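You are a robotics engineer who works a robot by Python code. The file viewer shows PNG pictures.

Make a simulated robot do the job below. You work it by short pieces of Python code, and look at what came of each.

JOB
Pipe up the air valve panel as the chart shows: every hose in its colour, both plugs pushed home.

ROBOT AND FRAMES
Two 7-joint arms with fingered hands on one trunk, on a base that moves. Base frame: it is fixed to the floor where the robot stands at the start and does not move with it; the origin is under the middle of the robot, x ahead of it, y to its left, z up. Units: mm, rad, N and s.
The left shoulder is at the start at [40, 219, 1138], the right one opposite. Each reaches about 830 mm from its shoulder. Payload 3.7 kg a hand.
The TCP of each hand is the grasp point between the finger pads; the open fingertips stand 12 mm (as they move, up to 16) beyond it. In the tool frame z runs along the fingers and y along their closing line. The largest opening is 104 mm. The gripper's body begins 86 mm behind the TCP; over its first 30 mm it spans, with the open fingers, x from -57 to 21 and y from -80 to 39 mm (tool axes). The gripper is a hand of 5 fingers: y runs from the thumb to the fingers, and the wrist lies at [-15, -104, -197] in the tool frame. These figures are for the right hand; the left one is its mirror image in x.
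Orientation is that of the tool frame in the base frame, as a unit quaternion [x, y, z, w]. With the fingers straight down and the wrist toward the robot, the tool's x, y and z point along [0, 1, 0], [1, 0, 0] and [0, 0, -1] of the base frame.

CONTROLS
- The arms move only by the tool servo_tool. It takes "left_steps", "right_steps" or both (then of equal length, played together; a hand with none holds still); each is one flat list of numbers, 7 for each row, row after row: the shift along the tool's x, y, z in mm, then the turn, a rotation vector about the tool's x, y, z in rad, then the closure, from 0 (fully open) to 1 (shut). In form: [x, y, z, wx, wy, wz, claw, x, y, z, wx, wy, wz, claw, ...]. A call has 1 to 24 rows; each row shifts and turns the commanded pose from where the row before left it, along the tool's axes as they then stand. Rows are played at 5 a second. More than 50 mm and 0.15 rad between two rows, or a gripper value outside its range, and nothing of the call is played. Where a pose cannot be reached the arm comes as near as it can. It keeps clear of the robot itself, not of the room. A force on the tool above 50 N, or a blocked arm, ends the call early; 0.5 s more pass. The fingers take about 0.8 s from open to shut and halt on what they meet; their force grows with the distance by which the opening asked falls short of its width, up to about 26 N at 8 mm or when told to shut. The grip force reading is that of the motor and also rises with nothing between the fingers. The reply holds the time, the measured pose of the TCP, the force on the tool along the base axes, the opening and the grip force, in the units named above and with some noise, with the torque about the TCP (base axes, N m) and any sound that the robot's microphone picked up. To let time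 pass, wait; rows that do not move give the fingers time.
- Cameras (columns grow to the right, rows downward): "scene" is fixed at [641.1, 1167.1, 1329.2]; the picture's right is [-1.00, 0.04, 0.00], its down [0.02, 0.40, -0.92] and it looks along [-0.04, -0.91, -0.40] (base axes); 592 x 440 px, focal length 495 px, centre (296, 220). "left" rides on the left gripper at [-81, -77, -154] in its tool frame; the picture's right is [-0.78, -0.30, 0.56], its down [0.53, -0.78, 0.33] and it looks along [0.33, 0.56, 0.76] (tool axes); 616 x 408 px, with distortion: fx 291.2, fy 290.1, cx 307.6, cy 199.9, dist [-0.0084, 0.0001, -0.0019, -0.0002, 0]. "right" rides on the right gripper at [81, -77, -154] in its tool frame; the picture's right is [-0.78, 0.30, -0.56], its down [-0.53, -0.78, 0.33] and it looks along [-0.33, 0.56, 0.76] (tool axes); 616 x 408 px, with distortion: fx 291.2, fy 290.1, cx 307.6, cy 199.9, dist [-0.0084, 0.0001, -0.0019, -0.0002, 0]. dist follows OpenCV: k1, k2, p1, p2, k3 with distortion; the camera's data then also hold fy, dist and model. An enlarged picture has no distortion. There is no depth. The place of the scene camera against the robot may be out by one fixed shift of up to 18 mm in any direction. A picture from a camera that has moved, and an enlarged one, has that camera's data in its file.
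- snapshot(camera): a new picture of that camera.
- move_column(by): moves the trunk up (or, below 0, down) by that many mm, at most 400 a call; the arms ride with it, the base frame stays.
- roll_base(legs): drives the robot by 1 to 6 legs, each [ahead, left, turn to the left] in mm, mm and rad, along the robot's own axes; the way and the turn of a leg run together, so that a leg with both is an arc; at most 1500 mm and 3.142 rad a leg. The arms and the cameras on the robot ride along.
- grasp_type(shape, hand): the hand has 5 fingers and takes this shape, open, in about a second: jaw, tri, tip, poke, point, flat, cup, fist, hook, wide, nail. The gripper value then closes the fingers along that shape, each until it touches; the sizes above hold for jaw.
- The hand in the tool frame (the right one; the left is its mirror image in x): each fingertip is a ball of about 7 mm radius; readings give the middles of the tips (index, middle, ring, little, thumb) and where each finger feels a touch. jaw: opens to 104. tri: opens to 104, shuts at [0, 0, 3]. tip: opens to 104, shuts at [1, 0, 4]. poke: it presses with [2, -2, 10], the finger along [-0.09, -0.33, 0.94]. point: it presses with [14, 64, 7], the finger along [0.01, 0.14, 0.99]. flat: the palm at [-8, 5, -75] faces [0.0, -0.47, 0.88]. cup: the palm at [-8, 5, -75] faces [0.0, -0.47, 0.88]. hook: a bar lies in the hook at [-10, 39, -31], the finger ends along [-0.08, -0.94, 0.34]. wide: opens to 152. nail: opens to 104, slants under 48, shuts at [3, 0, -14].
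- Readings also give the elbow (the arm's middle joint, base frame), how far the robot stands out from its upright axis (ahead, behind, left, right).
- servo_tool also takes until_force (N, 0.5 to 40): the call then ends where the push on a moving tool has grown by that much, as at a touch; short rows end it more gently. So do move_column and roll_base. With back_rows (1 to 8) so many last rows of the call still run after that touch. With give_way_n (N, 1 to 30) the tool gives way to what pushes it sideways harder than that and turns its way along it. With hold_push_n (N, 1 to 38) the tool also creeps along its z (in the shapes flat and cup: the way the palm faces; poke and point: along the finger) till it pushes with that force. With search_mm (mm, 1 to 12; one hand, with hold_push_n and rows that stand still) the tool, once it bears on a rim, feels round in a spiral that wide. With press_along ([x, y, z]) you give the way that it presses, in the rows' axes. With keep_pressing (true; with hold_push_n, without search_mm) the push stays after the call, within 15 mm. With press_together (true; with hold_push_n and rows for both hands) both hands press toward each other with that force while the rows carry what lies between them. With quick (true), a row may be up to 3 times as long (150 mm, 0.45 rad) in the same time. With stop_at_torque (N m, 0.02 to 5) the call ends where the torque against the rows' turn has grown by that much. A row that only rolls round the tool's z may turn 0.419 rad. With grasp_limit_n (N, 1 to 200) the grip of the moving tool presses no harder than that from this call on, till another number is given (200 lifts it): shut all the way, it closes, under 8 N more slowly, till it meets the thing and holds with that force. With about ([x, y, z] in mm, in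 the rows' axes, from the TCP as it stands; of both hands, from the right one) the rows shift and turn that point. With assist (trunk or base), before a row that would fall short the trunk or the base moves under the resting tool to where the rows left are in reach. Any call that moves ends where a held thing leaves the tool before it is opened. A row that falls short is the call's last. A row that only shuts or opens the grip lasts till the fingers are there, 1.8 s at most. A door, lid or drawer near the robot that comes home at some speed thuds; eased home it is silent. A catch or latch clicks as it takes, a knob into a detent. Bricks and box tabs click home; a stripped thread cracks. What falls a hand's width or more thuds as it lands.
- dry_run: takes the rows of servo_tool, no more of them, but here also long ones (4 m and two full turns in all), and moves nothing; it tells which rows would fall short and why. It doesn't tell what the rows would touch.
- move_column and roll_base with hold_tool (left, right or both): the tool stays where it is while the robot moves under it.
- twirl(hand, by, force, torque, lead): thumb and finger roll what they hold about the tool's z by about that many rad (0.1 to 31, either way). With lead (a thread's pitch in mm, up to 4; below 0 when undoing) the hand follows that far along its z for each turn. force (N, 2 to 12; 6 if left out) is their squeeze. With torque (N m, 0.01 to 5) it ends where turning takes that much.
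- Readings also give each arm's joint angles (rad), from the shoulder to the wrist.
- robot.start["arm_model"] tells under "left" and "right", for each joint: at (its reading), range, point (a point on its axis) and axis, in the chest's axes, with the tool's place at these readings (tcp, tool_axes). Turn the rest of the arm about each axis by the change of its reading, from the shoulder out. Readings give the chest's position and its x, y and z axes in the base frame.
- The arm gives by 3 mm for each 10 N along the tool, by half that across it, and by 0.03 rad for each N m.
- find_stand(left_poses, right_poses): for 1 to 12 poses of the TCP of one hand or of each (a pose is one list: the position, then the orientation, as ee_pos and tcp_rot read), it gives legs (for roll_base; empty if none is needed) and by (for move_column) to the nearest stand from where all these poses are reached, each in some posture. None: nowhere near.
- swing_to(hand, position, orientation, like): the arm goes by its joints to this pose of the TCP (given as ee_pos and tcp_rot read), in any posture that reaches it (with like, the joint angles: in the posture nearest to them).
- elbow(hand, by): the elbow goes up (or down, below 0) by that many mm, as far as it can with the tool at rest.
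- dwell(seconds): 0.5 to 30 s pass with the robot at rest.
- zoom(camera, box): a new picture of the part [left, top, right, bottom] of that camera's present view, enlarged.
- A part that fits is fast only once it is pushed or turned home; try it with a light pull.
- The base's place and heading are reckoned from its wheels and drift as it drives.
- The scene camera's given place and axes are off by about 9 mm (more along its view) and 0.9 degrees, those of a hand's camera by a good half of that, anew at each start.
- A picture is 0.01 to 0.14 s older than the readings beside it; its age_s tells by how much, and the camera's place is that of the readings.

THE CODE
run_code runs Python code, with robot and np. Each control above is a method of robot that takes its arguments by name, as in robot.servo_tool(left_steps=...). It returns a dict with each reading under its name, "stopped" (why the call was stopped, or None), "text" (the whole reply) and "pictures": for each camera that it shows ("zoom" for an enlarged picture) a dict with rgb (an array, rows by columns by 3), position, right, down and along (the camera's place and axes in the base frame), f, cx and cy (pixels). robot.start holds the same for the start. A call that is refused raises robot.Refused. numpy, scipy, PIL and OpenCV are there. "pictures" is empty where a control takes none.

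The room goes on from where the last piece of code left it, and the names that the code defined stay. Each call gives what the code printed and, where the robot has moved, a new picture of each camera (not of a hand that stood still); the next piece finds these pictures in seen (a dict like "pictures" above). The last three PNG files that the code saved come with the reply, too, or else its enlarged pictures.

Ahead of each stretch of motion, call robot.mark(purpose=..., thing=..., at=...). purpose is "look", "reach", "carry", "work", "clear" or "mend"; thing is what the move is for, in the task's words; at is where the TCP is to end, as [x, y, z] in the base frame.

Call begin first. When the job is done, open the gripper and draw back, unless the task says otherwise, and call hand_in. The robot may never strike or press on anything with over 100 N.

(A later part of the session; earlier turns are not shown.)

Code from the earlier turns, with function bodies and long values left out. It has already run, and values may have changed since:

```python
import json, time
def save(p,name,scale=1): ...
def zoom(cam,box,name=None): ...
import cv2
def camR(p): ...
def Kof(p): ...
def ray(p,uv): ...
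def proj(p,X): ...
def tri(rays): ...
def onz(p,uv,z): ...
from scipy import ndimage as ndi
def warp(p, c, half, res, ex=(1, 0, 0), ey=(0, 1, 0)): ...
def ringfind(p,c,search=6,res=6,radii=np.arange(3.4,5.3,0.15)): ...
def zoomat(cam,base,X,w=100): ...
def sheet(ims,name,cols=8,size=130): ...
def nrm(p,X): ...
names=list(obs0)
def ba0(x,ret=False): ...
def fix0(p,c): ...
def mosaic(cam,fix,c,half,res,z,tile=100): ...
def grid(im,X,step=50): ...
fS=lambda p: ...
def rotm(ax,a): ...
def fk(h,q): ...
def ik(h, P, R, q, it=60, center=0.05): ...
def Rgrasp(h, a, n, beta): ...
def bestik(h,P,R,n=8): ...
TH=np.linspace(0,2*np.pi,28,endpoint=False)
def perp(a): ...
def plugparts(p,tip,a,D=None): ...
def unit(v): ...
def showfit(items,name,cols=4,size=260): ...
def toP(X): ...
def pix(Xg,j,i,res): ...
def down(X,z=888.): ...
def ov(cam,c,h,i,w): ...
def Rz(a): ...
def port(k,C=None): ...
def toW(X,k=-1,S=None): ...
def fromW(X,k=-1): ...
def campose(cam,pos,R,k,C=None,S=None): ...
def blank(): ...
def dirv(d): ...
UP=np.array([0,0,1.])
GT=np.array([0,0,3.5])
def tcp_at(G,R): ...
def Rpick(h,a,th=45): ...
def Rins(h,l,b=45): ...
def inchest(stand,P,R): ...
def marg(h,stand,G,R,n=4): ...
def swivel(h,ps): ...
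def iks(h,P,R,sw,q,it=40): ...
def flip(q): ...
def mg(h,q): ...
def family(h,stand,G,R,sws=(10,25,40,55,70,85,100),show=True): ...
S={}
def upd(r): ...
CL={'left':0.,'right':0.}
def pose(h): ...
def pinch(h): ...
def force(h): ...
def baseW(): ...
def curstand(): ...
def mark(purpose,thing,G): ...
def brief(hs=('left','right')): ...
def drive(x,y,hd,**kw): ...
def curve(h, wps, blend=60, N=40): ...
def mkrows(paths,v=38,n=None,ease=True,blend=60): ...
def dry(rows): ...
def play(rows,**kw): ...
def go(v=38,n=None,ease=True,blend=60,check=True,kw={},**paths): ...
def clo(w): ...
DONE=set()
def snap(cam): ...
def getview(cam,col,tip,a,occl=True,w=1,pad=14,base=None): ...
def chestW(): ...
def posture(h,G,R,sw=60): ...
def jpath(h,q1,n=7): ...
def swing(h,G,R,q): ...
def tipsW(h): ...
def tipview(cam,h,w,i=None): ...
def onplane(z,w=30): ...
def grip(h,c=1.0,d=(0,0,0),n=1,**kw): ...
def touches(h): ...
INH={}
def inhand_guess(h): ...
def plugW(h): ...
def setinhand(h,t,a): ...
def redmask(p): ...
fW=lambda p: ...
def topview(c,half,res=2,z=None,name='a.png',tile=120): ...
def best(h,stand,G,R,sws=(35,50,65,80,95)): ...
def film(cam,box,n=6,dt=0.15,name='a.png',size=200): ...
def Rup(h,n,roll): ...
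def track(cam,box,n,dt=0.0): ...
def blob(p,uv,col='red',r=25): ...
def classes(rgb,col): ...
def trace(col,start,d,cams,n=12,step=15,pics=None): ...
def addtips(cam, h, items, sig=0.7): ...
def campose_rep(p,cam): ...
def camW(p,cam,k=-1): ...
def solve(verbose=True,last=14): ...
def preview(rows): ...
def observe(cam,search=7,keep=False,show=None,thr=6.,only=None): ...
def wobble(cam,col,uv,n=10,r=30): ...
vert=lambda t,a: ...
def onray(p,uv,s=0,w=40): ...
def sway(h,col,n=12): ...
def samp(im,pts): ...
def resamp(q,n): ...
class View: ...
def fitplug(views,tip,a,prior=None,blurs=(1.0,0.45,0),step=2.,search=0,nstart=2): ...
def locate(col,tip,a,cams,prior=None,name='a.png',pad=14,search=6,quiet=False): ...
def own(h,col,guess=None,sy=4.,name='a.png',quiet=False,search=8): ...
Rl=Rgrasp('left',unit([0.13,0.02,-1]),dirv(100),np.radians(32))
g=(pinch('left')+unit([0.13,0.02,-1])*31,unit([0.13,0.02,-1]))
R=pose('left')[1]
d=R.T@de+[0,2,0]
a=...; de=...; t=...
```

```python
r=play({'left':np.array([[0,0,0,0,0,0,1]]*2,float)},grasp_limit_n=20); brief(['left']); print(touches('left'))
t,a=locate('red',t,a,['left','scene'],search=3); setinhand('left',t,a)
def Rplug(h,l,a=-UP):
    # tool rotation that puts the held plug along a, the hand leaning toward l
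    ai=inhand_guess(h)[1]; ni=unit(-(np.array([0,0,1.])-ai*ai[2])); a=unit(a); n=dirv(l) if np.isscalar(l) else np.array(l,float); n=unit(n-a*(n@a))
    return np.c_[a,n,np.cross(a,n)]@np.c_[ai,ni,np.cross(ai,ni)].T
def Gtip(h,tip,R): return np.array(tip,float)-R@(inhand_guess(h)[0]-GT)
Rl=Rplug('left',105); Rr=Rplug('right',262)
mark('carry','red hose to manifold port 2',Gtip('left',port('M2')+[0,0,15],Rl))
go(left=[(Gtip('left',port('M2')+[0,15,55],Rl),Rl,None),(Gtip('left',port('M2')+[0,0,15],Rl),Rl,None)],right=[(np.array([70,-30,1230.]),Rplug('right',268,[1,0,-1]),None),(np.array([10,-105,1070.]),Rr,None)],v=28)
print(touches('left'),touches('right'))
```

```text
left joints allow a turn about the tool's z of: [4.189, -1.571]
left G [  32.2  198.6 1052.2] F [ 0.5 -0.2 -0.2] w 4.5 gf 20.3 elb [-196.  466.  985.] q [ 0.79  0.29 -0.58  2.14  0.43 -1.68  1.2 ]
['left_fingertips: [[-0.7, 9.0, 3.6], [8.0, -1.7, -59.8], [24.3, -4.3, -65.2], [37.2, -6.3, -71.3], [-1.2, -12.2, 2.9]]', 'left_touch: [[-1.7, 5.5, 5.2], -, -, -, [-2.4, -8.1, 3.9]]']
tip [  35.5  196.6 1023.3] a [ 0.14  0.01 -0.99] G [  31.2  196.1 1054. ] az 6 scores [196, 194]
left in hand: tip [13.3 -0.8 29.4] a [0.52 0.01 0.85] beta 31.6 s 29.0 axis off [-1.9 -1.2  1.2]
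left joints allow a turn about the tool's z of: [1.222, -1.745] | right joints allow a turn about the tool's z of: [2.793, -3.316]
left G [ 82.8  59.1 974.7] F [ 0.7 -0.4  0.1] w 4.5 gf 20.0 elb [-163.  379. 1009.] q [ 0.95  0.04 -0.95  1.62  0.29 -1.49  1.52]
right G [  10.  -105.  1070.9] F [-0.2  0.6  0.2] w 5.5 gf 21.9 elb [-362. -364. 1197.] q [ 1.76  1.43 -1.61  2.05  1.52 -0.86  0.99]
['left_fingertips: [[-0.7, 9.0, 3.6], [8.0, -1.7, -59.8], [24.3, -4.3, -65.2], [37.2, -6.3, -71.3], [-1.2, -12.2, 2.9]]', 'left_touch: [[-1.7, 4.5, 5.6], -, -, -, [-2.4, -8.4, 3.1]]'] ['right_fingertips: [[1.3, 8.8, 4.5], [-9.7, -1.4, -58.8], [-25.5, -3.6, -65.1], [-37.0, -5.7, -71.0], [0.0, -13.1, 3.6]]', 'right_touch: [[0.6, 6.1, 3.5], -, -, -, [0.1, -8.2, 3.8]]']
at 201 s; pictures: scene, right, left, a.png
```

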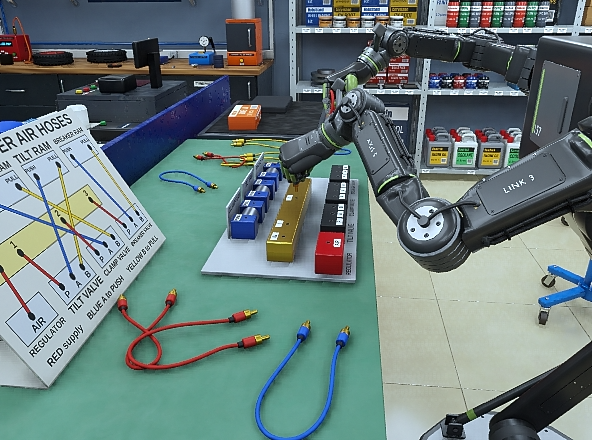

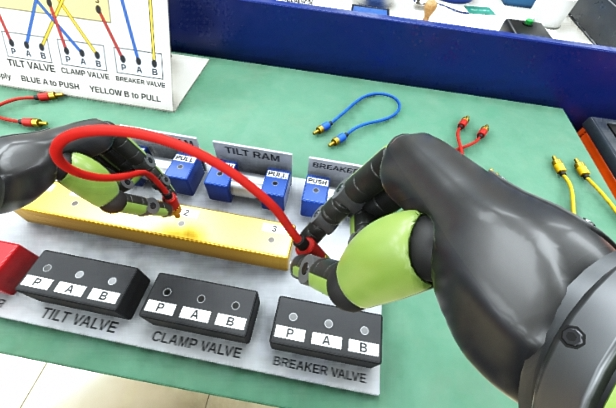

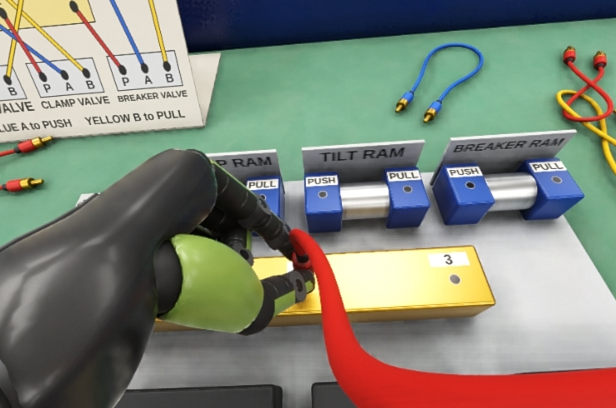

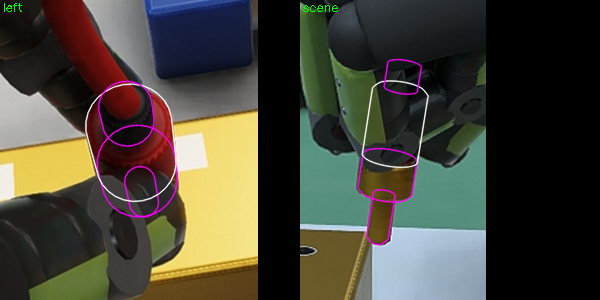

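```python
def align(h,k,col,cams,name='a.png',search=3,prior=None,guess=None):
    t,a=guess if guess is not None else plugW(h); vs=[]; X=port(k); info=[]
    for cam in cams:
        base=snap(cam); bw=camW(base,cam); c=t-a*14; d=(c-bw['position'])@bw['along']
        p=camW(zoomat(cam,bw,c,float(np.clip(bw['f']/d*130,98,330))),cam); sh=None
        if cam!=h:
            P,s,r,vis=ringfind(p,X,search=5,radii=(3.8,4.0))
            if s>6.5: sh=X-P; info.append('%s ring %.1f %s'%(cam,s,sh[:2].round(1)))
        if sh is None and cam!='scene':
            near=sorted([n for n in names if n not in DONE and n!=k],key=lambda n:np.linalg.norm(port(n)-X))[:9]
            ds=observe(cam,5,only=near)
            if ds: w=np.array([1/(30+np.linalg.norm(port(n)-X))**2 for n in ds]); sh=-(w@np.array(list(ds.values())))/w.sum()
        if sh is not None: p['position']=p['position']+sh
        vs.append(View(p,col,t,a,True,1,14)); vs[-1].sh=sh
    a0=a.copy(); pr=prior or (lambda t,a:100*np.sum((a-a0)**2))
    t,a,s=fitplug(vs,t,a,pr,search=search,nstart=1)
    ims=[]
    for cam,v in zip(cams,vs):
        im=v.draw(t,a,340).copy(); f=340/max(v.im.shape[:2]); ring=X+3.9*np.c_[np.cos(TH),np.sin(TH),0*TH]
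        q=(proj(v.p,ring)-[v.l,v.t]+.5)*v.k*f-.5; cv2.polylines(im,[np.round(q*16).astype(np.int32)],True,(0,255,255),1,cv2.LINE_AA,4); ims.append((cam,im))
    sheet(ims,name,len(ims),340); align.vs=vs
    print(info,'tip-port',(t-X).round(2),'a',a.round(3),'scores',[round(v.score(t,a)) for v in vs]); return t,a
t,a=align('left','M2','red',['right','scene','left'])
print(plugW('left')[0]-port('M2'),plugW('left')[1])
```

```text
right ports 9 offset [-0.64 -2.73] spread [0.3  0.24]
left ports 4 offset [-1.7  -0.99] spread [0.07 0.17]
['scene ring 8.5 [-0.2 -0.2]'] tip-port [5.72 5.67 6.24] a [ 0.16  0.07 -0.98] scores [-33, 25, 47]
[ 0.44 -0.36 14.06] [ 0.01  0.   -1.  ]
at 206 s; pictures: z.png, a.png
```

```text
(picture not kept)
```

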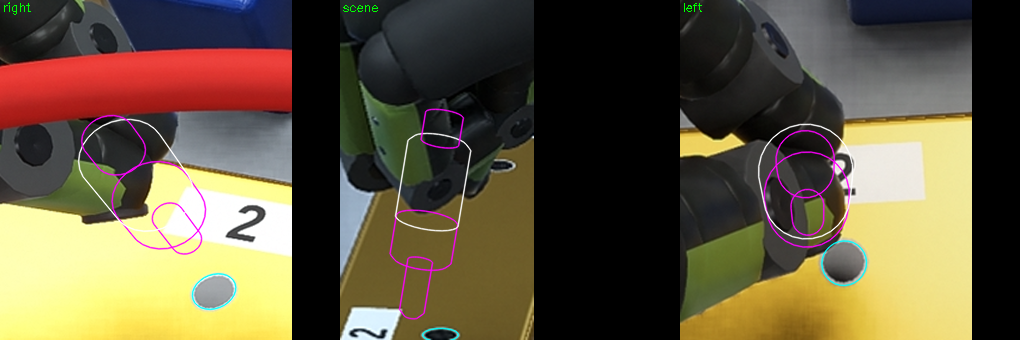

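```python
save(snap('right'),'a.png'); save(snap('left'),'b.png'); zoom('scene',[220,60,420,290],'c.png')
```

```text
at 207 s; pictures: a.png, b.png, c.png
```

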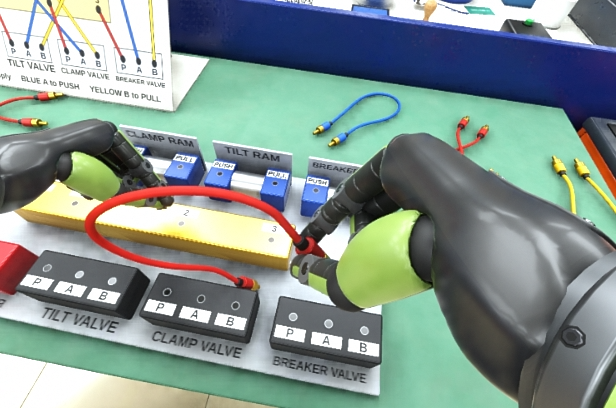

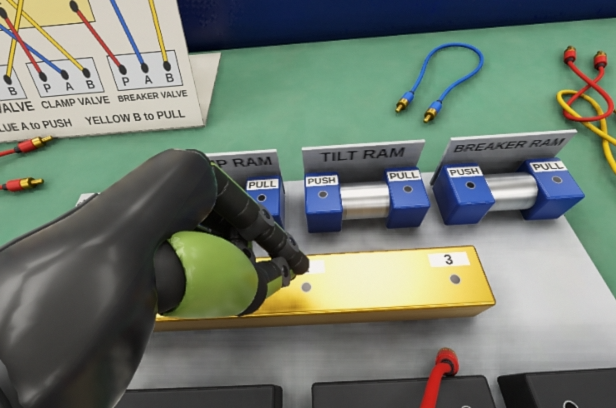

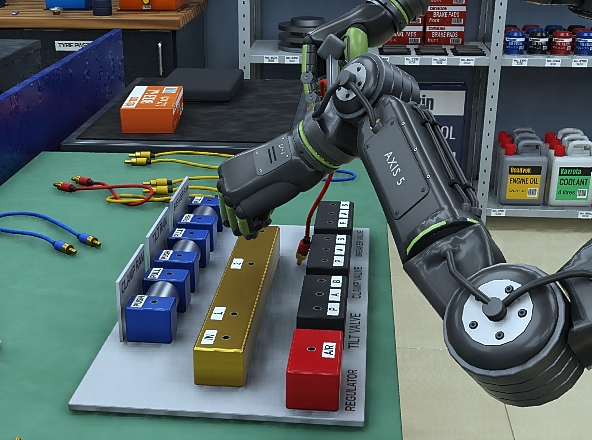

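```python
INH.pop('left',None)
Rr=Rplug('right',262); Gc=Gtip('right',port('CP')+[0,0,14],Rr)
mark('carry','red hose to CLAMP P',Gc)
go(left=[(np.array([70,130,1030.]),Rins('left',100,32),clo(40)),(np.array([40,215,1035.]),Rins('left',95,32),clo(45))],right=[(np.array([5,-60,1060.]),None,None),(Gc+[0,-5,40],Rr,None),(Gc,Rr,None)],v=26)
print(touches('right'))
t,a=align('right','CP','red',['left','scene'],search=4); print(plugW('right')[0]-port('CP'),plugW('right')[1])
```

```text
left joints allow a turn about the tool's z of: [3.84, -1.92] | right joints allow a turn about the tool's z of: [1.92, -6.283]
left G [  40.   215.4 1037.4] F [ 0.4  0.3 -0.3] w 43.4 gf 0.0 elb [-195.  526. 1022.] q [ 0.9   0.48 -0.66  2.03  0.74 -1.53  1.25]
right G [  3.2  38.5 976.4] F [-0.2 -0.5  0. ] w 5.5 gf 21.7 elb [-258. -326. 1182.] q [ 1.58  1.08 -1.76  2.21  0.79 -0.83  1.77]
['right_fingertips: [[1.3, 8.8, 4.5], [-9.7, -1.4, -58.8], [-25.5, -3.6, -65.1], [-37.0, -5.7, -71.0], [0.0, -13.1, 3.6]]', 'right_touch: [[1.1, 5.6, 4.2], -, -, -, [0.1, -7.9, 3.1]]']
['left ring 11.1 [0.6 1. ]', 'scene ring 8.5 [-0.1 -0.1]'] tip-port [ 5.08 -3.98 11.4 ] a [ 0.01  0.09 -1.  ] scores [143, 76]
[ 2.4   0.42 13.3 ] [ 0.   -0.01 -1.  ]
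at 210 s; pictures: scene, right, left, a.png
```

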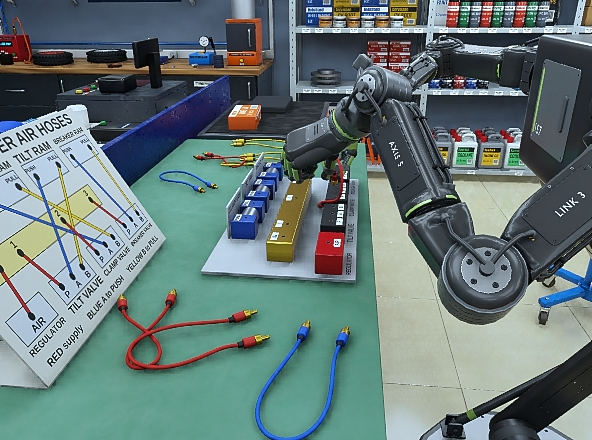

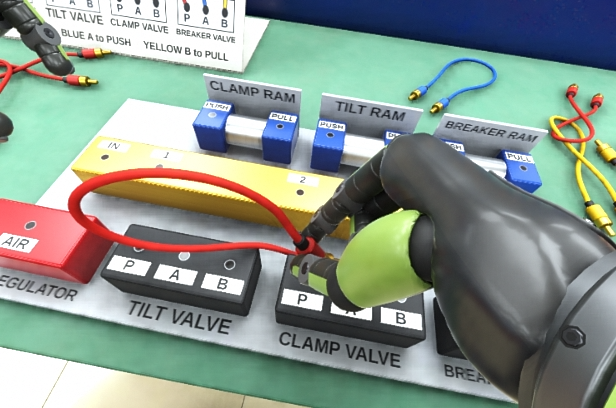

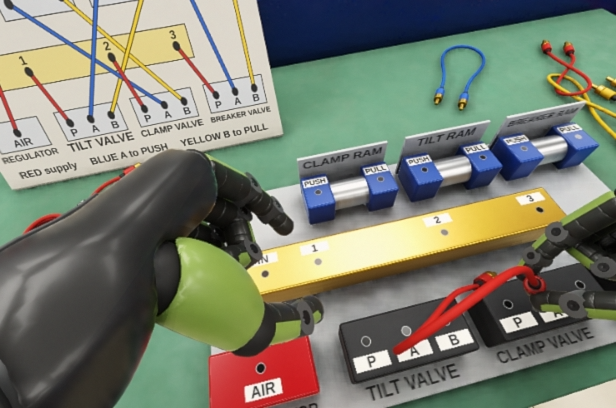

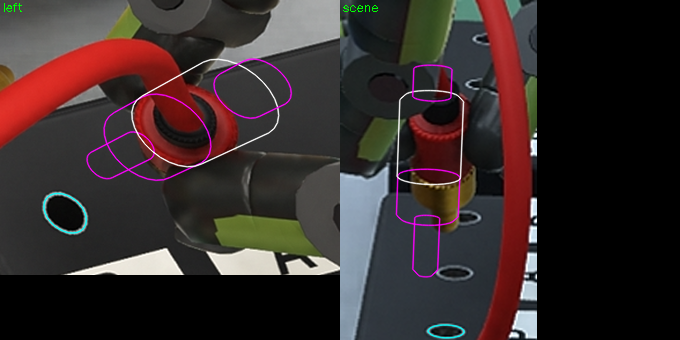

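```python
G=pinch('right'); a=unit([0.1,-0.6,-0.8]); t,a=locate('red',G+a*31,a,['left','scene','right'],search=3); setinhand('right',t,a)
pics=[camW(snap(c),c) for c in ('left','right','scene')]
def trace(col,start,d,pics,n=22,step=15,top=2):
    ms=[ndi.gaussian_filter(classes(p['rgb'],col)[1],0.8) for p in pics]
    beams=[(0.,[np.array(start,float)],unit(d))]; g=np.linspace(-.6,.6,17); A_,B_=np.meshgrid(g,g); pen=0.9*(A_**2+B_**2).ravel()
    for i in range(n):
        new=[]
        for sc,P,d in beams:
            e1,e2=perp(d); D_=d+A_.ravel()[:,None]*e1+B_.ravel()[:,None]*e2; D_/=np.linalg.norm(D_,axis=1)[:,None]; tot=-pen.copy()
            for p,m in zip(pics,ms):
                for f in (0.5,1.0):
                    uv=proj(p,P[-1]+D_*step*f); tot=tot+0.5*ndi.map_coordinates(m,[uv[:,1],uv[:,0]],order=1)
            new+=[(sc+tot[k],P+[P[-1]+D_[k]*step],D_[k]) for k in np.argsort(-tot)[:14]]
        new.sort(key=lambda x:-x[0]); beams=[]
        for b in new:
            if all(np.linalg.norm(b[1][-1]-c[1][-1])+8*np.linalg.norm(b[2]-c[2])>3 for c in beams): beams.append(b)
            if len(beams)>=30: break
    return np.array(beams[0][1])
def showpts(P,pics,name='b.png'):
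    ims=[]
    for p in pics:
        im=np.ascontiguousarray(p['rgb']).copy(); q=proj(p,P)
        for i,x in enumerate(q): cv2.circle(im,(int(x[0]),int(x[1])),2,(0,255,255) if i%5 else (255,255,255),-1)
        c=np.clip(q,0,[im.shape[1],im.shape[0]]); r=max(np.ptp(c,axis=0).max()/2+20,60); m=(c.min(0)+c.max(0))/2
        ims.append(('',cv2.warpAffine(im,np.array([[180/r,0,180-m[0]*180/r],[0,180/r,180-m[1]*180/r]]),(360,360))))
    sheet(ims,name,len(ims),360)
HZ=trace('red',t-a*46,-a,pics); print(HZ.round()); showpts(HZ,pics)
```

```text
tip [  2.   20.4 950.3] a [ 0.   -0.53 -0.85] G [  2.   36.8 976.7] az 270 scores [233, 193, 187]
right in hand: tip [-29.1   0.7  16.1] a [-0.89  0.05  0.45] beta 63.5 s 31.7 axis off [-0.8 -1.  -1.5]
[[   2.   45.  989.]
 [   4.   52. 1002.]
 [   6.   61. 1014.]
 [   6.   72. 1025.]
 [   4.   85. 1032.]
 [  -0.   98. 1037.]
 [  -4.  112. 1040.]
 [  -8.  127. 1040.]
 [ -12.  140. 1036.]
 [ -15.  153. 1027.]
 [ -17.  162. 1016.]
 [ -17.  166. 1001.]
 [ -15.  161.  987.]
 [ -13.  152.  975.]
 [  -9.  142.  965.]
 [  -5.  129.  957.]
 [  -0.  117.  951.]
 [   5.  104.  946.]
 [  12.   91.  941.]
 [  18.   80.  934.]
 [  23.   67.  928.]
 [  25.   54.  921.]
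 [  30.   41.  916.]]
at 210 s; pictures: a.png, b.png
```

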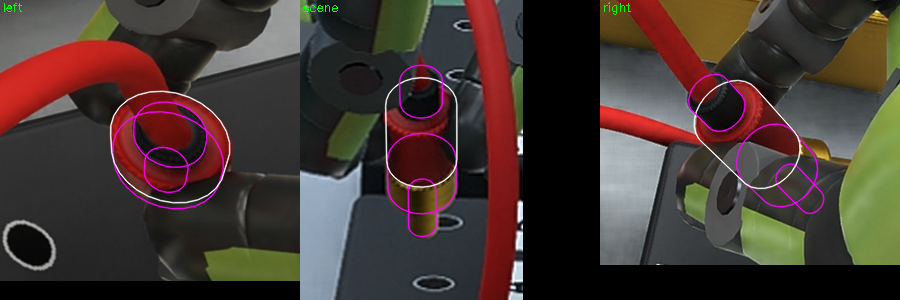

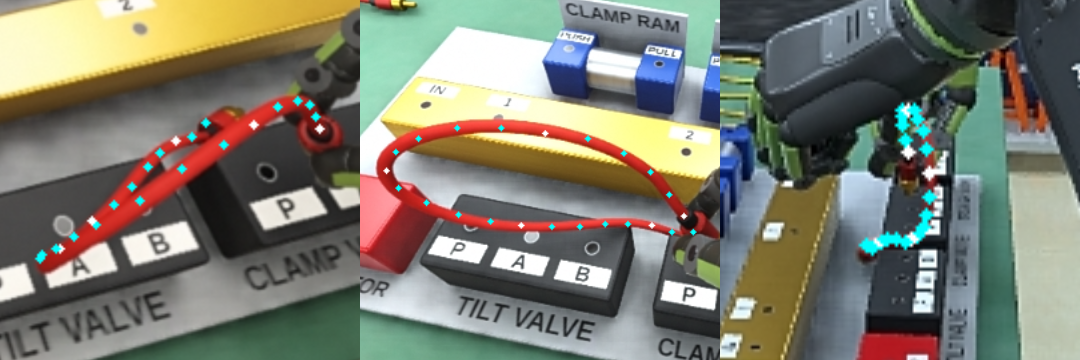

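```python
def Rhook(h,tang,tilt=None):
    # tang: hose direction from the index side to the little-finger side
    x=unit(tang)*(1 if h=='left' else -1); z=unit(-UP+x*x[2]); return np.c_[x,np.cross(z,x),z]
i=8; Rh=Rhook('left',unit(HZ[i+1]-HZ[i-1])+[0,0,0.05]); Gh=HZ[i]+Rh[:,2]*14; print(Rh,Gh)
mark('mend','red hose',Gh)
go(left=[(Gh-Rh[:,2]*50+[5,15,0],Rh,clo(42)),(Gh,Rh,clo(36))],v=24)
sheet([('L',tipview('left','left',200)),('R',tipview('right','left',200))],'a.png',2,400)
```

```text
[[-0.24  0.97  0.1 ]
 [ 0.89  0.26 -0.38]
 [-0.39  0.   -0.92]] [ -10.64  135.15 1022.75]
left joints allow a turn about the tool's z of: [4.538, -1.222]
left G [ -11.9  135.6 1020.8] F [-0.7 -0.7 -0.2] w 35.4 gf 0.0 elb [-144.  461. 1066.] q [ 1.14  0.29 -1.08  2.08  0.59 -1.82  1.73]
at 212 s; pictures: scene, left, a.png
```

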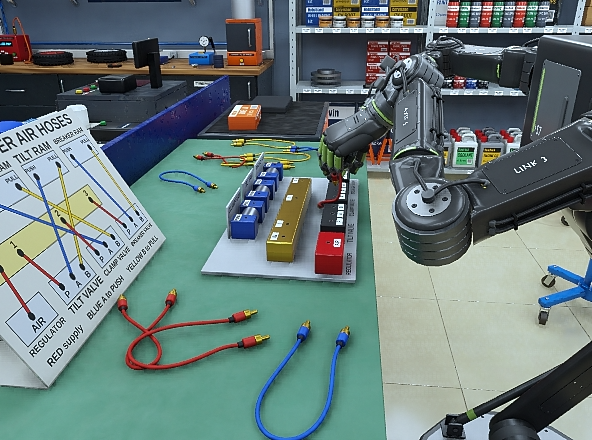

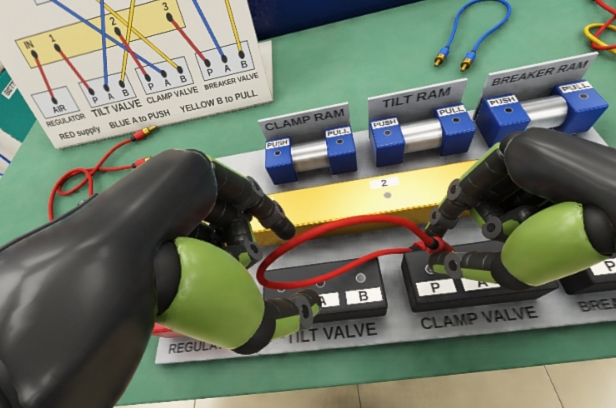

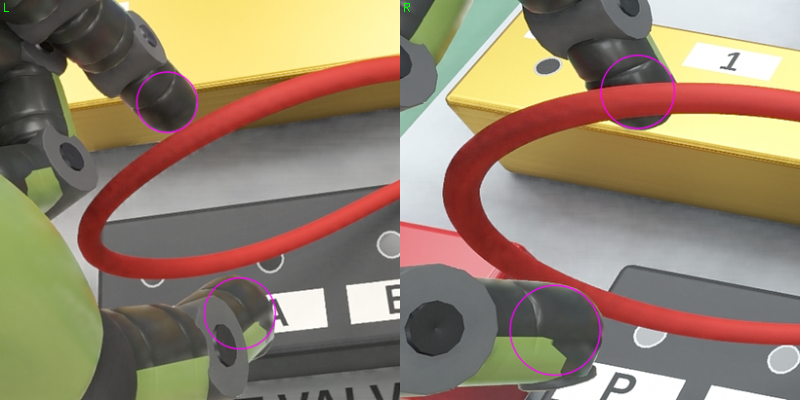

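```python
play({'left':np.array([[0,0,0,0,0,0,1]]*2,float)},grasp_limit_n=6); brief(['left']); print(touches('left'))
Rh2=Rhook('left',dirv(55)-0.25*UP)
mark('mend','red hose',[35,85,1150])
go(left=[(np.array([0,130,1080.]),None,None),(np.array([32,88,1145.]),Rh2,None)],v=14); print(touches('left'),touches('right')); brief(['right'])
zoom('scene',[240,60,400,240],'a.png')
```

```text
left joints allow a turn about the tool's z of: [4.538, -1.222]
left G [ -11.9  135.7 1021. ] F [ 0.3  1.  -0.5] w 0.1 gf 2.5 elb [-144.  461. 1066.] q [ 1.14  0.29 -1.08  2.08  0.59 -1.82  1.73]
['left_fingertips: [[-1.9, 4.5, 3.7], [8.2, -3.4, -48.2], [25.7, -6.6, -56.0], [37.0, -7.8, -62.2], [1.1, -8.6, 3.9]]']
left joints allow a turn about the tool's z of: [1.571, -1.745]
left G [  31.8   86.1 1140. ] F [ -2.    1.8 -13.7] w 0.1 gf 6.0 elb [-112.  426. 1178.] q [ 1.52  0.19 -0.99  1.51  1.24 -1.49  0.69]
['left_fingertips: [[-2.6, 4.4, 4.5], [8.1, -1.6, -58.4], [25.6, -5.3, -65.7], [37.6, -4.6, -70.3], [1.0, -4.5, 2.7]]'] ['right_fingertips: [[1.3, 8.8, 4.5], [-9.7, -1.4, -58.8], [-25.5, -3.6, -65.1], [-37.0, -5.7, -71.0], [0.8, -13.2, 3.5]]', 'right_touch: [[1.1, 5.3, 3.8], -, -, -, [0.4, -7.9, 3.1]]']
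left joints allow a turn about the tool's z of: [1.571, -1.745]
right G [  5.6  38.3 983.8] F [ 2.2  4.2 12.2] w 5.6 gf 22.2 elb [-260. -323. 1186.] q [ 1.6   1.08 -1.75  2.22  0.81 -0.83  1.76]
at 221 s; pictures: scene, right, left, a.png
```

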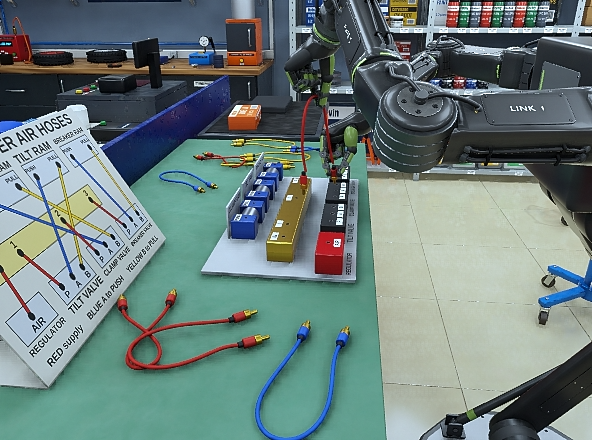

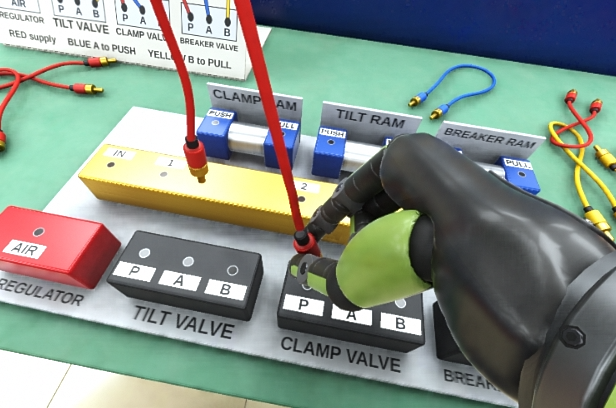

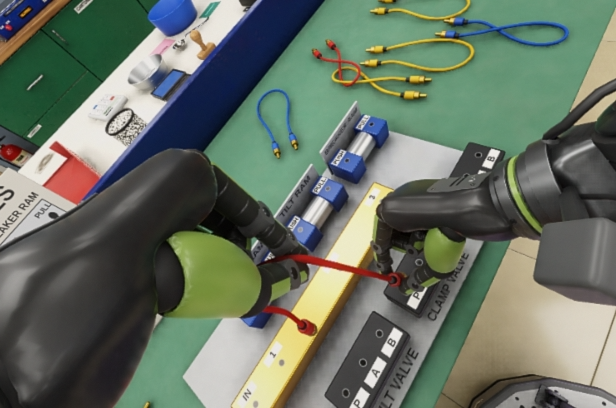

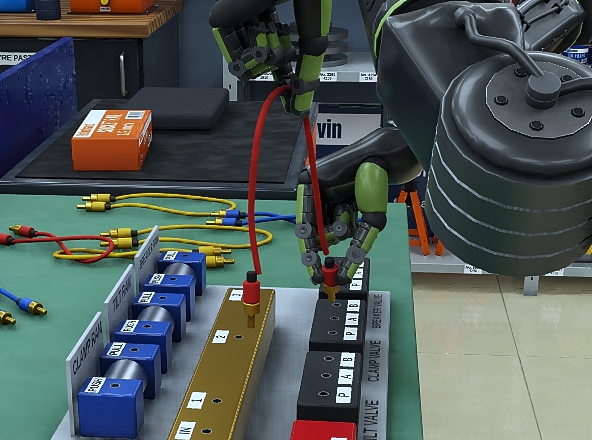

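```python
mark('mend','red hose',[25,70,1118])
go(left=[(np.array([25,70,1118.]),None,None)],n=4); brief(['right']); print(touches('right'))
G=pinch('right'); a=unit([-0.1,-0.2,-1]); t,a=locate('red',G+a*31,a,['scene','left','right'],search=3,name='b.png'); setinhand('right',t,a)
```

```text
left joints allow a turn about the tool's z of: [1.571, -1.745]
left G [  25.3   68.4 1124.7] F [-0.3  0.2 -0.7] w 0.1 gf 5.7 elb [-114.  422. 1167.] q [ 1.49  0.16 -1.01  1.53  1.21 -1.46  0.73]
left joints allow a turn about the tool's z of: [1.571, -1.745]
right G [  2.7  37.1 976.7] F [ 0.6 -0.3  0.5] w 5.6 gf 16.4 elb [-257. -320. 1182.] q [ 1.59  1.08 -1.76  2.21  0.81 -0.83  1.76]
['right_fingertips: [[1.5, 10.1, 4.0], [-9.7, -1.4, -58.8], [-25.5, -3.6, -65.1], [-37.0, -5.7, -71.0], [-7.0, -10.8, 1.1]]', 'right_touch: [[-0.6, 5.9, 3.1], -, -, -, [-6.1, -6.0, 1.5]]']
tip [ 10.5  27.1 952.4] a [ 0.28 -0.28 -0.92] G [  2.   35.9 980.9] az 314 scores [255, 196, 74]
right in hand: tip [-20.5   8.7  19.4] a [-0.7   0.3   0.65] beta 47.1 s 27.3 axis off [-1.4  0.6 -1.8]
at 223 s; pictures: scene, right, left, b.png
```

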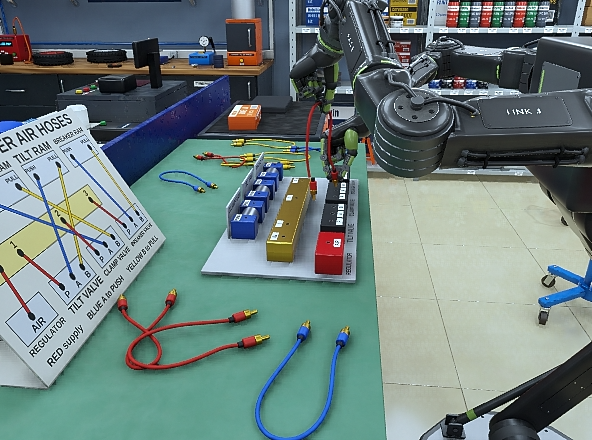

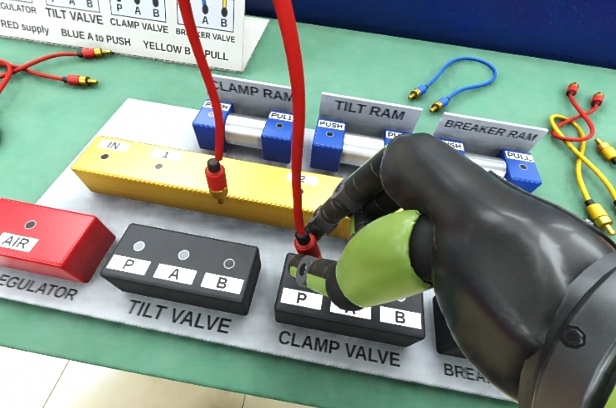

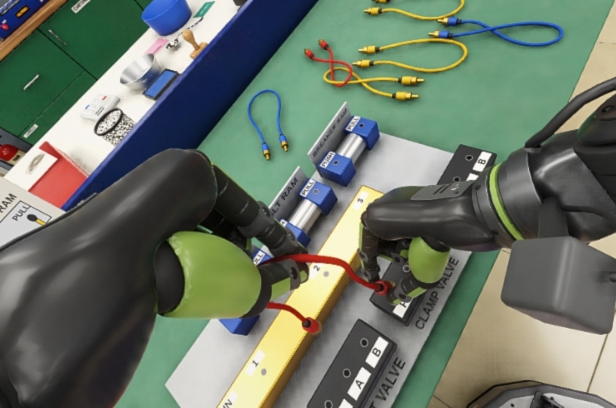

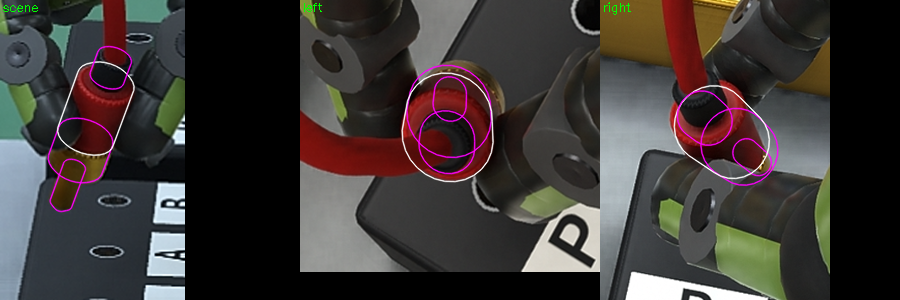

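```python
mark('mend','red hose, plug for CLAMP P',pinch('right'))
play({'right':np.array([[0,0,0,0,0,0,clo(w)] for w in (10,14,20,28,34)],float)}); INH.pop('right',None)
upd(robot.dwell(seconds=2.5))
for i in range(3):
    t,a=locate('red',[5,42,942] if i==0 else t,-UP,['scene','left'],search=10 if i==0 else 4,name='b.png'); upd(robot.dwell(seconds=0.6))
zoom('scene',[270,80,400,220],'a.png')
```

```text
tip [ 19.2  40.2 935.3] a [ 0.    0.1  -0.99] G [ 19.1  36.9 966.1] az 88 scores [459, -70]
tip [ 19.4  42.4 934.7] a [ 0.01  0.14 -0.99] G [ 19.2  37.9 965.3] az 87 scores [458, -82]
tip [ 21.4  45.4 936.2] a [ 0.02  0.14 -0.99] G [ 20.9  41.1 966.9] az 83 scores [490, -58]
at 234 s; pictures: scene, right, b.png, a.png
```

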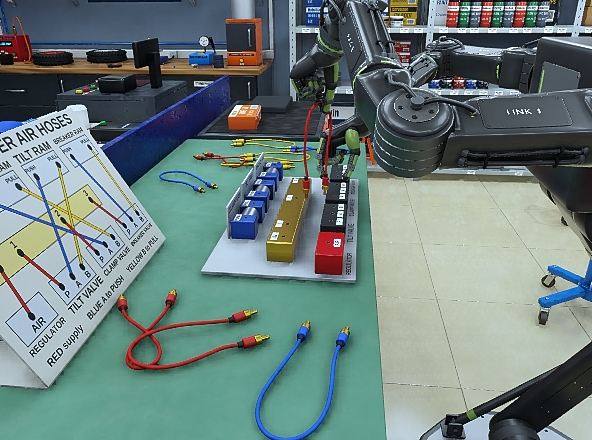

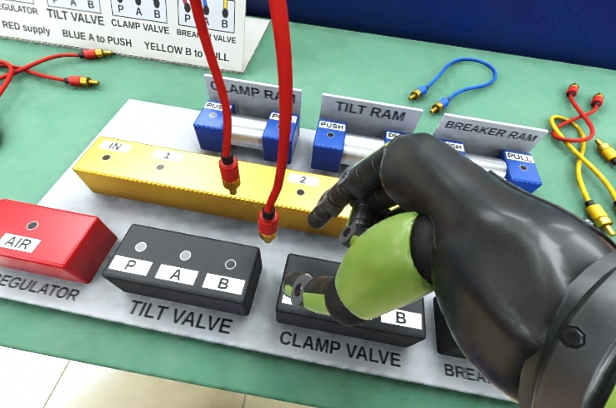

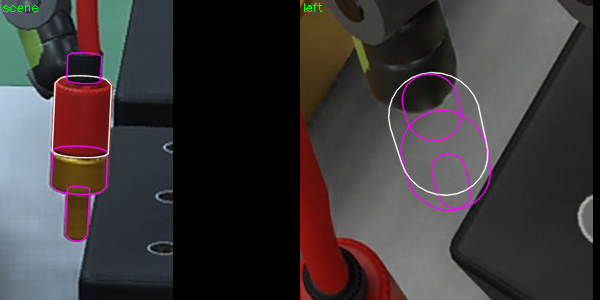

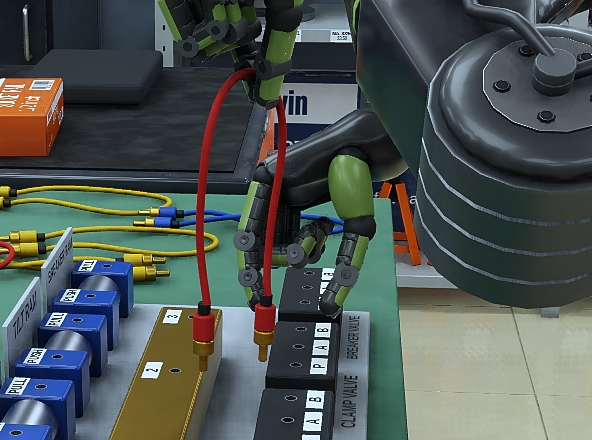

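```python
def findplugs(col,centre,cams,rad=45,a=-UP,n=2,name='a.png',prior=None,quiet=False,zrad=None):
    centre=np.array(centre,float); a=unit(a); ps=[]; zr=zrad or rad
    g=np.arange(-rad,rad+1,2.5); gz=np.arange(-zr,zr+1,2.5); C=centre+np.stack(np.meshgrid(g,g,gz,indexing='ij'),-1).reshape(-1,3); tot=np.zeros(len(C)); low=np.full(len(C),9.)
    for cam in cams:
        base=snap(cam); bw=camW(base,cam); d=(centre-bw['position'])@bw['along']
        p=camW(zoomat(cam,bw,centre,float(np.clip(bw['f']/d*(2*rad+50)*1.5,98,420))),cam); ps.append(p)
        sc=p['f']/d; gd,c,dk,li=[cv2.GaussianBlur(m.astype(np.float32),(0,0),1.0*sc) for m in classes(p['rgb'],col)]
        R=camR(p); e=unit(np.cross(a,centre-p['position'])); any_=np.maximum(gd,c); s=np.zeros(len(C))
        def at(m,ds,de):
            q=(C-a*(ds-31)+e*de-p['position'])@R.T; return ndi.map_coordinates(m,[q[:,1]/q[:,2]*p['f']+p['cy'],q[:,0]/q[:,2]*p['f']+p['cx']],order=1)
        for ds in (26,36):
            for de in (-4.5,4.5): s+=at(c,ds,de)*.25
        s+=0.15*(at(gd,17,-4)+at(gd,17,4))+0.15*at(gd,5,0)+0.3*at(dk,43,0)-0.25*(at(c,31,-10.5)+at(c,31,10.5))-0.2*(at(c,46,-6)+at(c,46,6))
        tot+=s; low=np.minimum(low,s)
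    tot+=low; out=[]; items=[]; used=[]
    for k in np.argsort(-tot)[:4000]:
        if all(np.linalg.norm(C[k]-u)>20 for u in used):
            used.append(C[k]); t=C[k]+a*31; vs=[View(p,col,t,a) for p in ps]; a0=a.copy()
            t,aa,s=fitplug(vs,t,a,prior or (lambda t,a:150*np.sum((a-a0)**2))); out.append((t,aa,s)); items+=[(c,v,t,aa) for c,v in zip(cams,vs)]
            if not quiet: print('G',(t-aa*31).round(1),'tip',t.round(1),'a',aa.round(2),'scores',[round(v.score(t,aa)) for v in vs],'coarse %.2f'%tot[k])
            if len(out)>=n: break
    if name: showfit(items,name,cols=6,size=220)
    return out
t0=time.time(); o=findplugs('red',[40,90,985],['right','scene']); print(time.time()-t0)
```

```text
G [ 57.8 104.4 982.1] tip [ 58.  105.  951.1] a [ 0.01  0.02 -1.  ] scores [357, 392] coarse 4.70
G [ 20.6  66.8 976.6] tip [ 21.5  68.3 945.7] a [ 0.03  0.05 -1.  ] scores [304, 504] coarse 4.03
7.705491781234741
at 236 s; pictures: a.png
```

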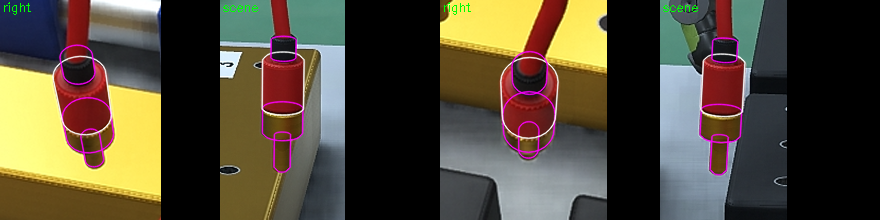

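```python
tA=o[1][0]; d=port('CP')-tA; d[2]=-6
def shift(n=5,kw={},c=None,**ds):
    rows={}
    for h,d in ds.items():
        x=np.zeros((n,7)); x[:,:3]=pose(h)[1].T@np.array(d,float)/n; x[:,6]=CL[h] if c is None or h not in c else c[h]; rows[h]=x
    return play(rows,**kw)
mark('carry','red hose to CLAMP P',pinch('left')+d)
shift(9,left=d); upd(robot.dwell(seconds=3)); brief()
g=(tA+d,-UP)
for i in range(3):
    g=align('right','CP','red',['scene','right'],guess=g,search=4); upd(robot.dwell(seconds=0.6))
```

```text
left G [   6.    39.6 1117.1] F [ 0.1  0.8 -0.5] w 0.1 gf 6.5 elb [-112.  405. 1166.] q [ 1.49  0.1  -1.04  1.56  1.16 -1.47  0.81]
right G [  2.6  38.3 976.4] F [-0.6 -0.1 -0.4] w 30.6 gf 0.0 elb [-260. -321. 1181.] q [ 1.59  1.08 -1.76  2.22  0.81 -0.83  1.77]
right ports 5 offset [-0.74 -2.04] spread [0.39 0.47]
['scene ring 8.6 [-0.1  0.1]'] tip-port [-0.33  4.97  8.09] a [ 0.02  0.05 -1.  ] scores [429, 294]
right ports 5 offset [-0.74 -2.04] spread [0.39 0.47]
['scene ring 8.4 [-0.1  0. ]'] tip-port [0.04 4.97 8.18] a [ 0.03  0.06 -1.  ] scores [420, 296]
right ports 5 offset [-0.73 -2.03] spread [0.38 0.47]
['scene ring 7.4 [-0.2 -0.1]'] tip-port [-0.19  5.08  8.11] a [ 0.02  0.06 -1.  ] scores [424, 295]
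at 243 s; pictures: scene, left, z.png, a.png
```

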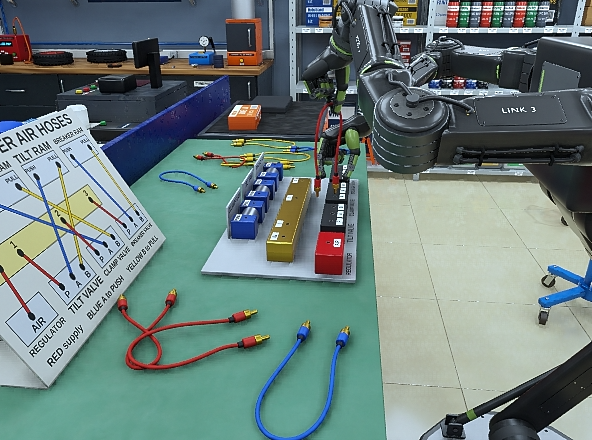

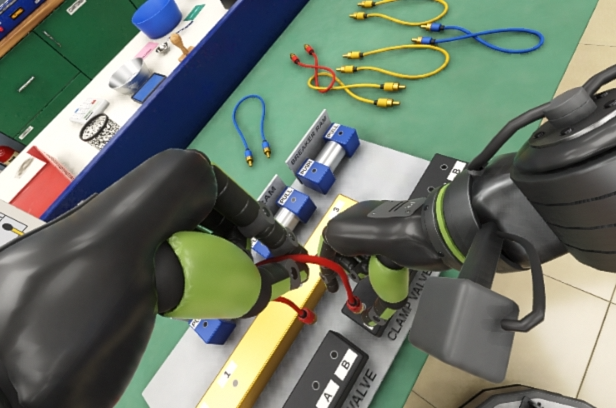

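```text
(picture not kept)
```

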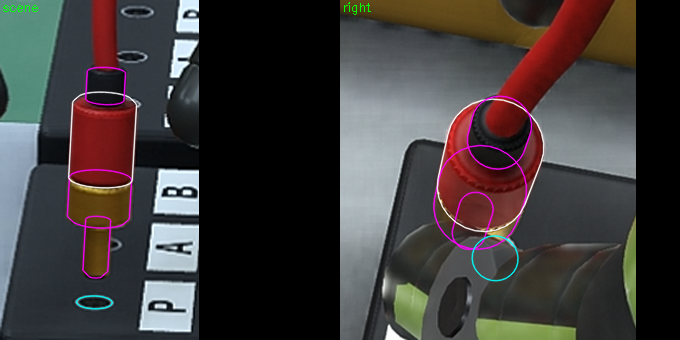

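```python
shift(4,left=[0,-5.3,-4]); upd(robot.dwell(seconds=1))
g=align('right','CP','red',['scene','right'],guess=(g[0]+[0,-5,-4],g[1]),search=3)
e=g[0]-port('CP')
if np.hypot(e[0],e[1])<1.5:
    shift(5,left=[0,0,-11]); upd(robot.dwell(seconds=0.6)); g=align('right','CP','red',['scene','right'],guess=(port('CP')-UP*2,g[1]),search=4,name='b.png')
```

```text
right ports 5 offset [-0.72 -2.05] spread [0.38 0.47]
['scene ring 6.8 [-0.2 -0.2]'] tip-port [-0.78 -0.97  3.63] a [ 0.03  0.06 -1.  ] scores [416, 256]
right ports 5 offset [-0.71 -2.01] spread [0.38 0.47]
[] tip-port [-3.03 -1.57 -0.07] a [-0.01  0.07 -1.  ] scores [406, 212]
at 247 s; pictures: scene, left, a.png, z.png, b.png
```

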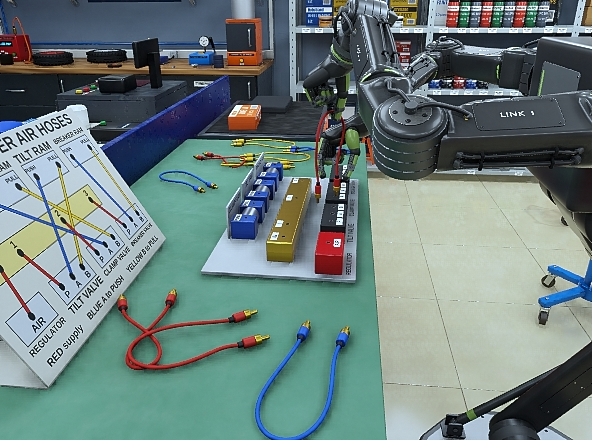

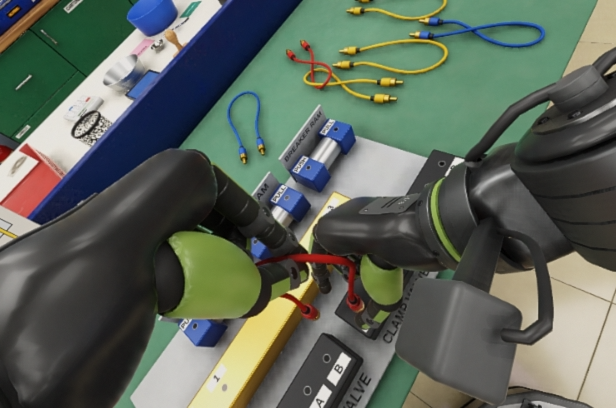

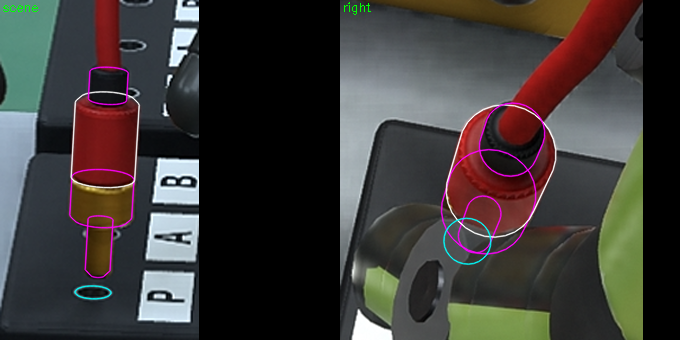

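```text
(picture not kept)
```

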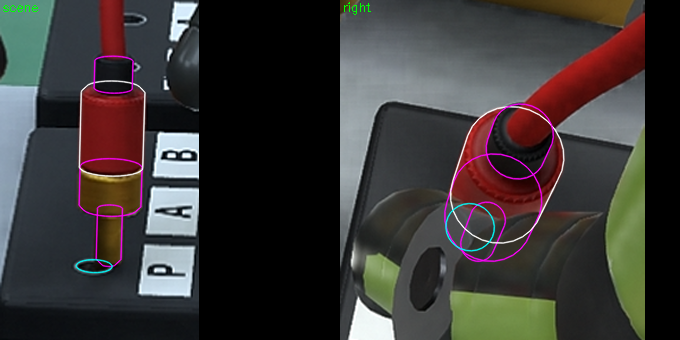

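```python
t,a=g; Rr=Rgrasp('right',a,dirv(262),np.radians(32))
mark('reach','red plug at CLAMP P',t-a*31)
go(right=[(t-a*31,Rr,clo(26))],n=4)
t,a,de,c=own('right','red',(t,a),search=3)
R=pose('right')[1]; d=R.T@de
if np.linalg.norm(de)>0.8:
    shift(2,right=de); t,a,de,c=own('right','red',(t,a),search=3)
if np.linalg.norm(de)<1.0:
    r=play({'right':np.array([[0,0,0,0,0,0,1]]*3,float)},grasp_limit_n=14); brief(['right']); print(touches('right'))
    t,a=align('right','CP','red',['scene','right'],guess=(t,a),search=3,name='b.png'); setinhand('right',t,a)
```

```text
right joints allow a turn about the tool's z of: [1.571, -3.84]
right G [ -2.7  31.6 962.9] F [ 0.2  0.2 -0.2] w 26.7 gf 0.1 elb [-269. -331. 1172.] q [ 1.52  1.13 -1.76  2.21  0.76 -0.74  1.8 ]
right offset lateral -5.5 y -1.6 along -2.5 a [ 0.08  0.24 -0.97] score 275
right offset lateral -0.8 y -0.9 along -3.1 a [ 0.06  0.24 -0.97] score 317
right joints allow a turn about the tool's z of: [1.571, -4.014]
right G [ -5.3  27.8 960.7] F [0.1 0.4 0.6] w 11.9 gf 14.1 elb [-275. -331. 1170.] q [ 1.52  1.14 -1.76  2.21  0.76 -0.74  1.79]
['right_fingertips: [[2.7, 12.0, 4.1], [-8.9, -3.0, -55.8], [-24.5, -7.0, -64.3], [-35.8, -7.3, -69.1], [1.7, -9.7, 2.8]]', 'right_touch: [[1.1, 8.0, 3.1], -, -, -, [0.9, -5.6, 1.9]]']
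right ports 5 offset [-1.43 -1.35] spread [0.11 0.18]
['scene ring 7.0 [-0.1  0. ]'] tip-port [-2.38 -1.54  1.12] a [ 0.01  0.25 -0.97] scores [308, 190]
right in hand: tip [-9.8  2.3 30.8] a [-0.37 -0.01  0.93] beta 21.6 s 28.9 axis off [0.8 2.7 0.4]
at 252 s; pictures: scene, right, a.png, z.png, b.png
```

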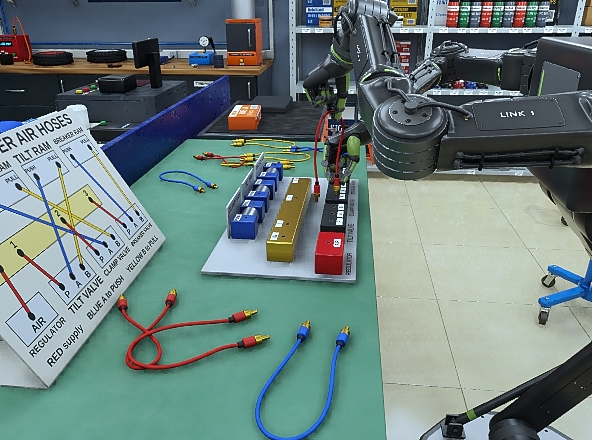

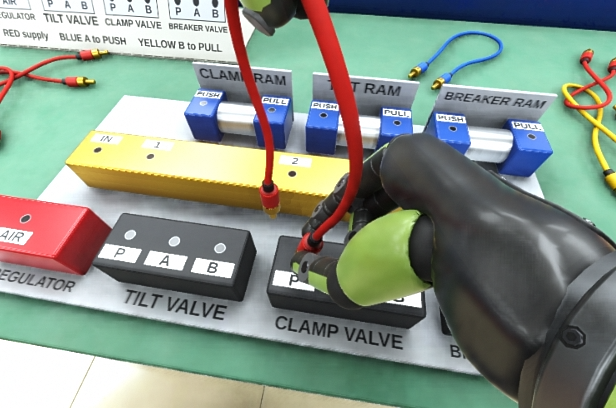

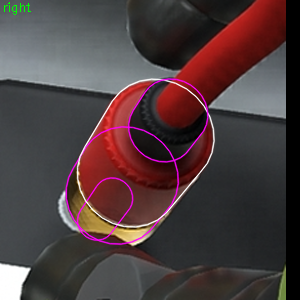

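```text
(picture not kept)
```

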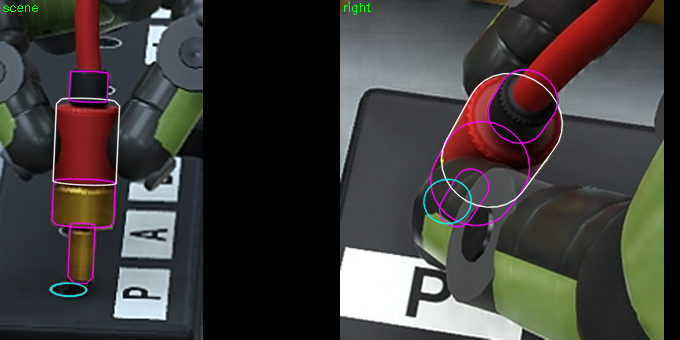

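```python
Rr=Rplug('right',265); Gc=Gtip('right',port('CP')+[0,0,3],Rr)
mark('carry','red plug to CLAMP P',Gc)
go(right=[(Gc,Rr,None)],left=[(pinch('left')+[14,8,-5],None,None)],n=5)
t,a=align('right','CP','red',['scene','right','left'],search=2); setinhand('right',t,a); print(touches('right'))
```

```text
left joints allow a turn about the tool's z of: [1.745, -1.745] | right joints allow a turn about the tool's z of: [1.222, -0.524]
right G [ -0.9  36.1 963.7] F [-0.3 -0.5 -1.8] w 11.8 gf 14.0 elb [-236. -307. 1194.] q [ 1.63  0.99 -1.8   2.2   0.83 -0.96  1.66]
left G [  18.6   44.  1098.4] F [0.8 0.2 1. ] w 0.1 gf 6.0 elb [-113.  403. 1159.] q [ 1.45  0.11 -1.06  1.53  1.14 -1.42  0.77]
right ports 5 offset [-0.03 -1.75] spread [0.22 0.33]
left ports 1 offset [-0.09  0.51] spread [0. 0.]
['scene ring 7.8 [-0.1  0.1]'] tip-port [0.22 1.32 2.92] a [-0.01  0.04 -1.  ] scores [290, 196, 210]
right in hand: tip [-8.5  0.5 31.5] a [-0.33 -0.03  0.94] beta 19.4 s 29.2 axis off [1.2 1.4 0.5]
['right_fingertips: [[2.7, 12.0, 4.1], [-8.5, -2.4, -59.5], [-25.3, -3.6, -66.7], [-36.2, -5.9, -70.1], [1.7, -9.7, 2.8]]', 'right_touch: [[1.4, 8.5, 3.1], -, -, -, [0.8, -5.0, 3.5]]']
at 256 s; pictures: scene, right, left, z.png, a.png
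```

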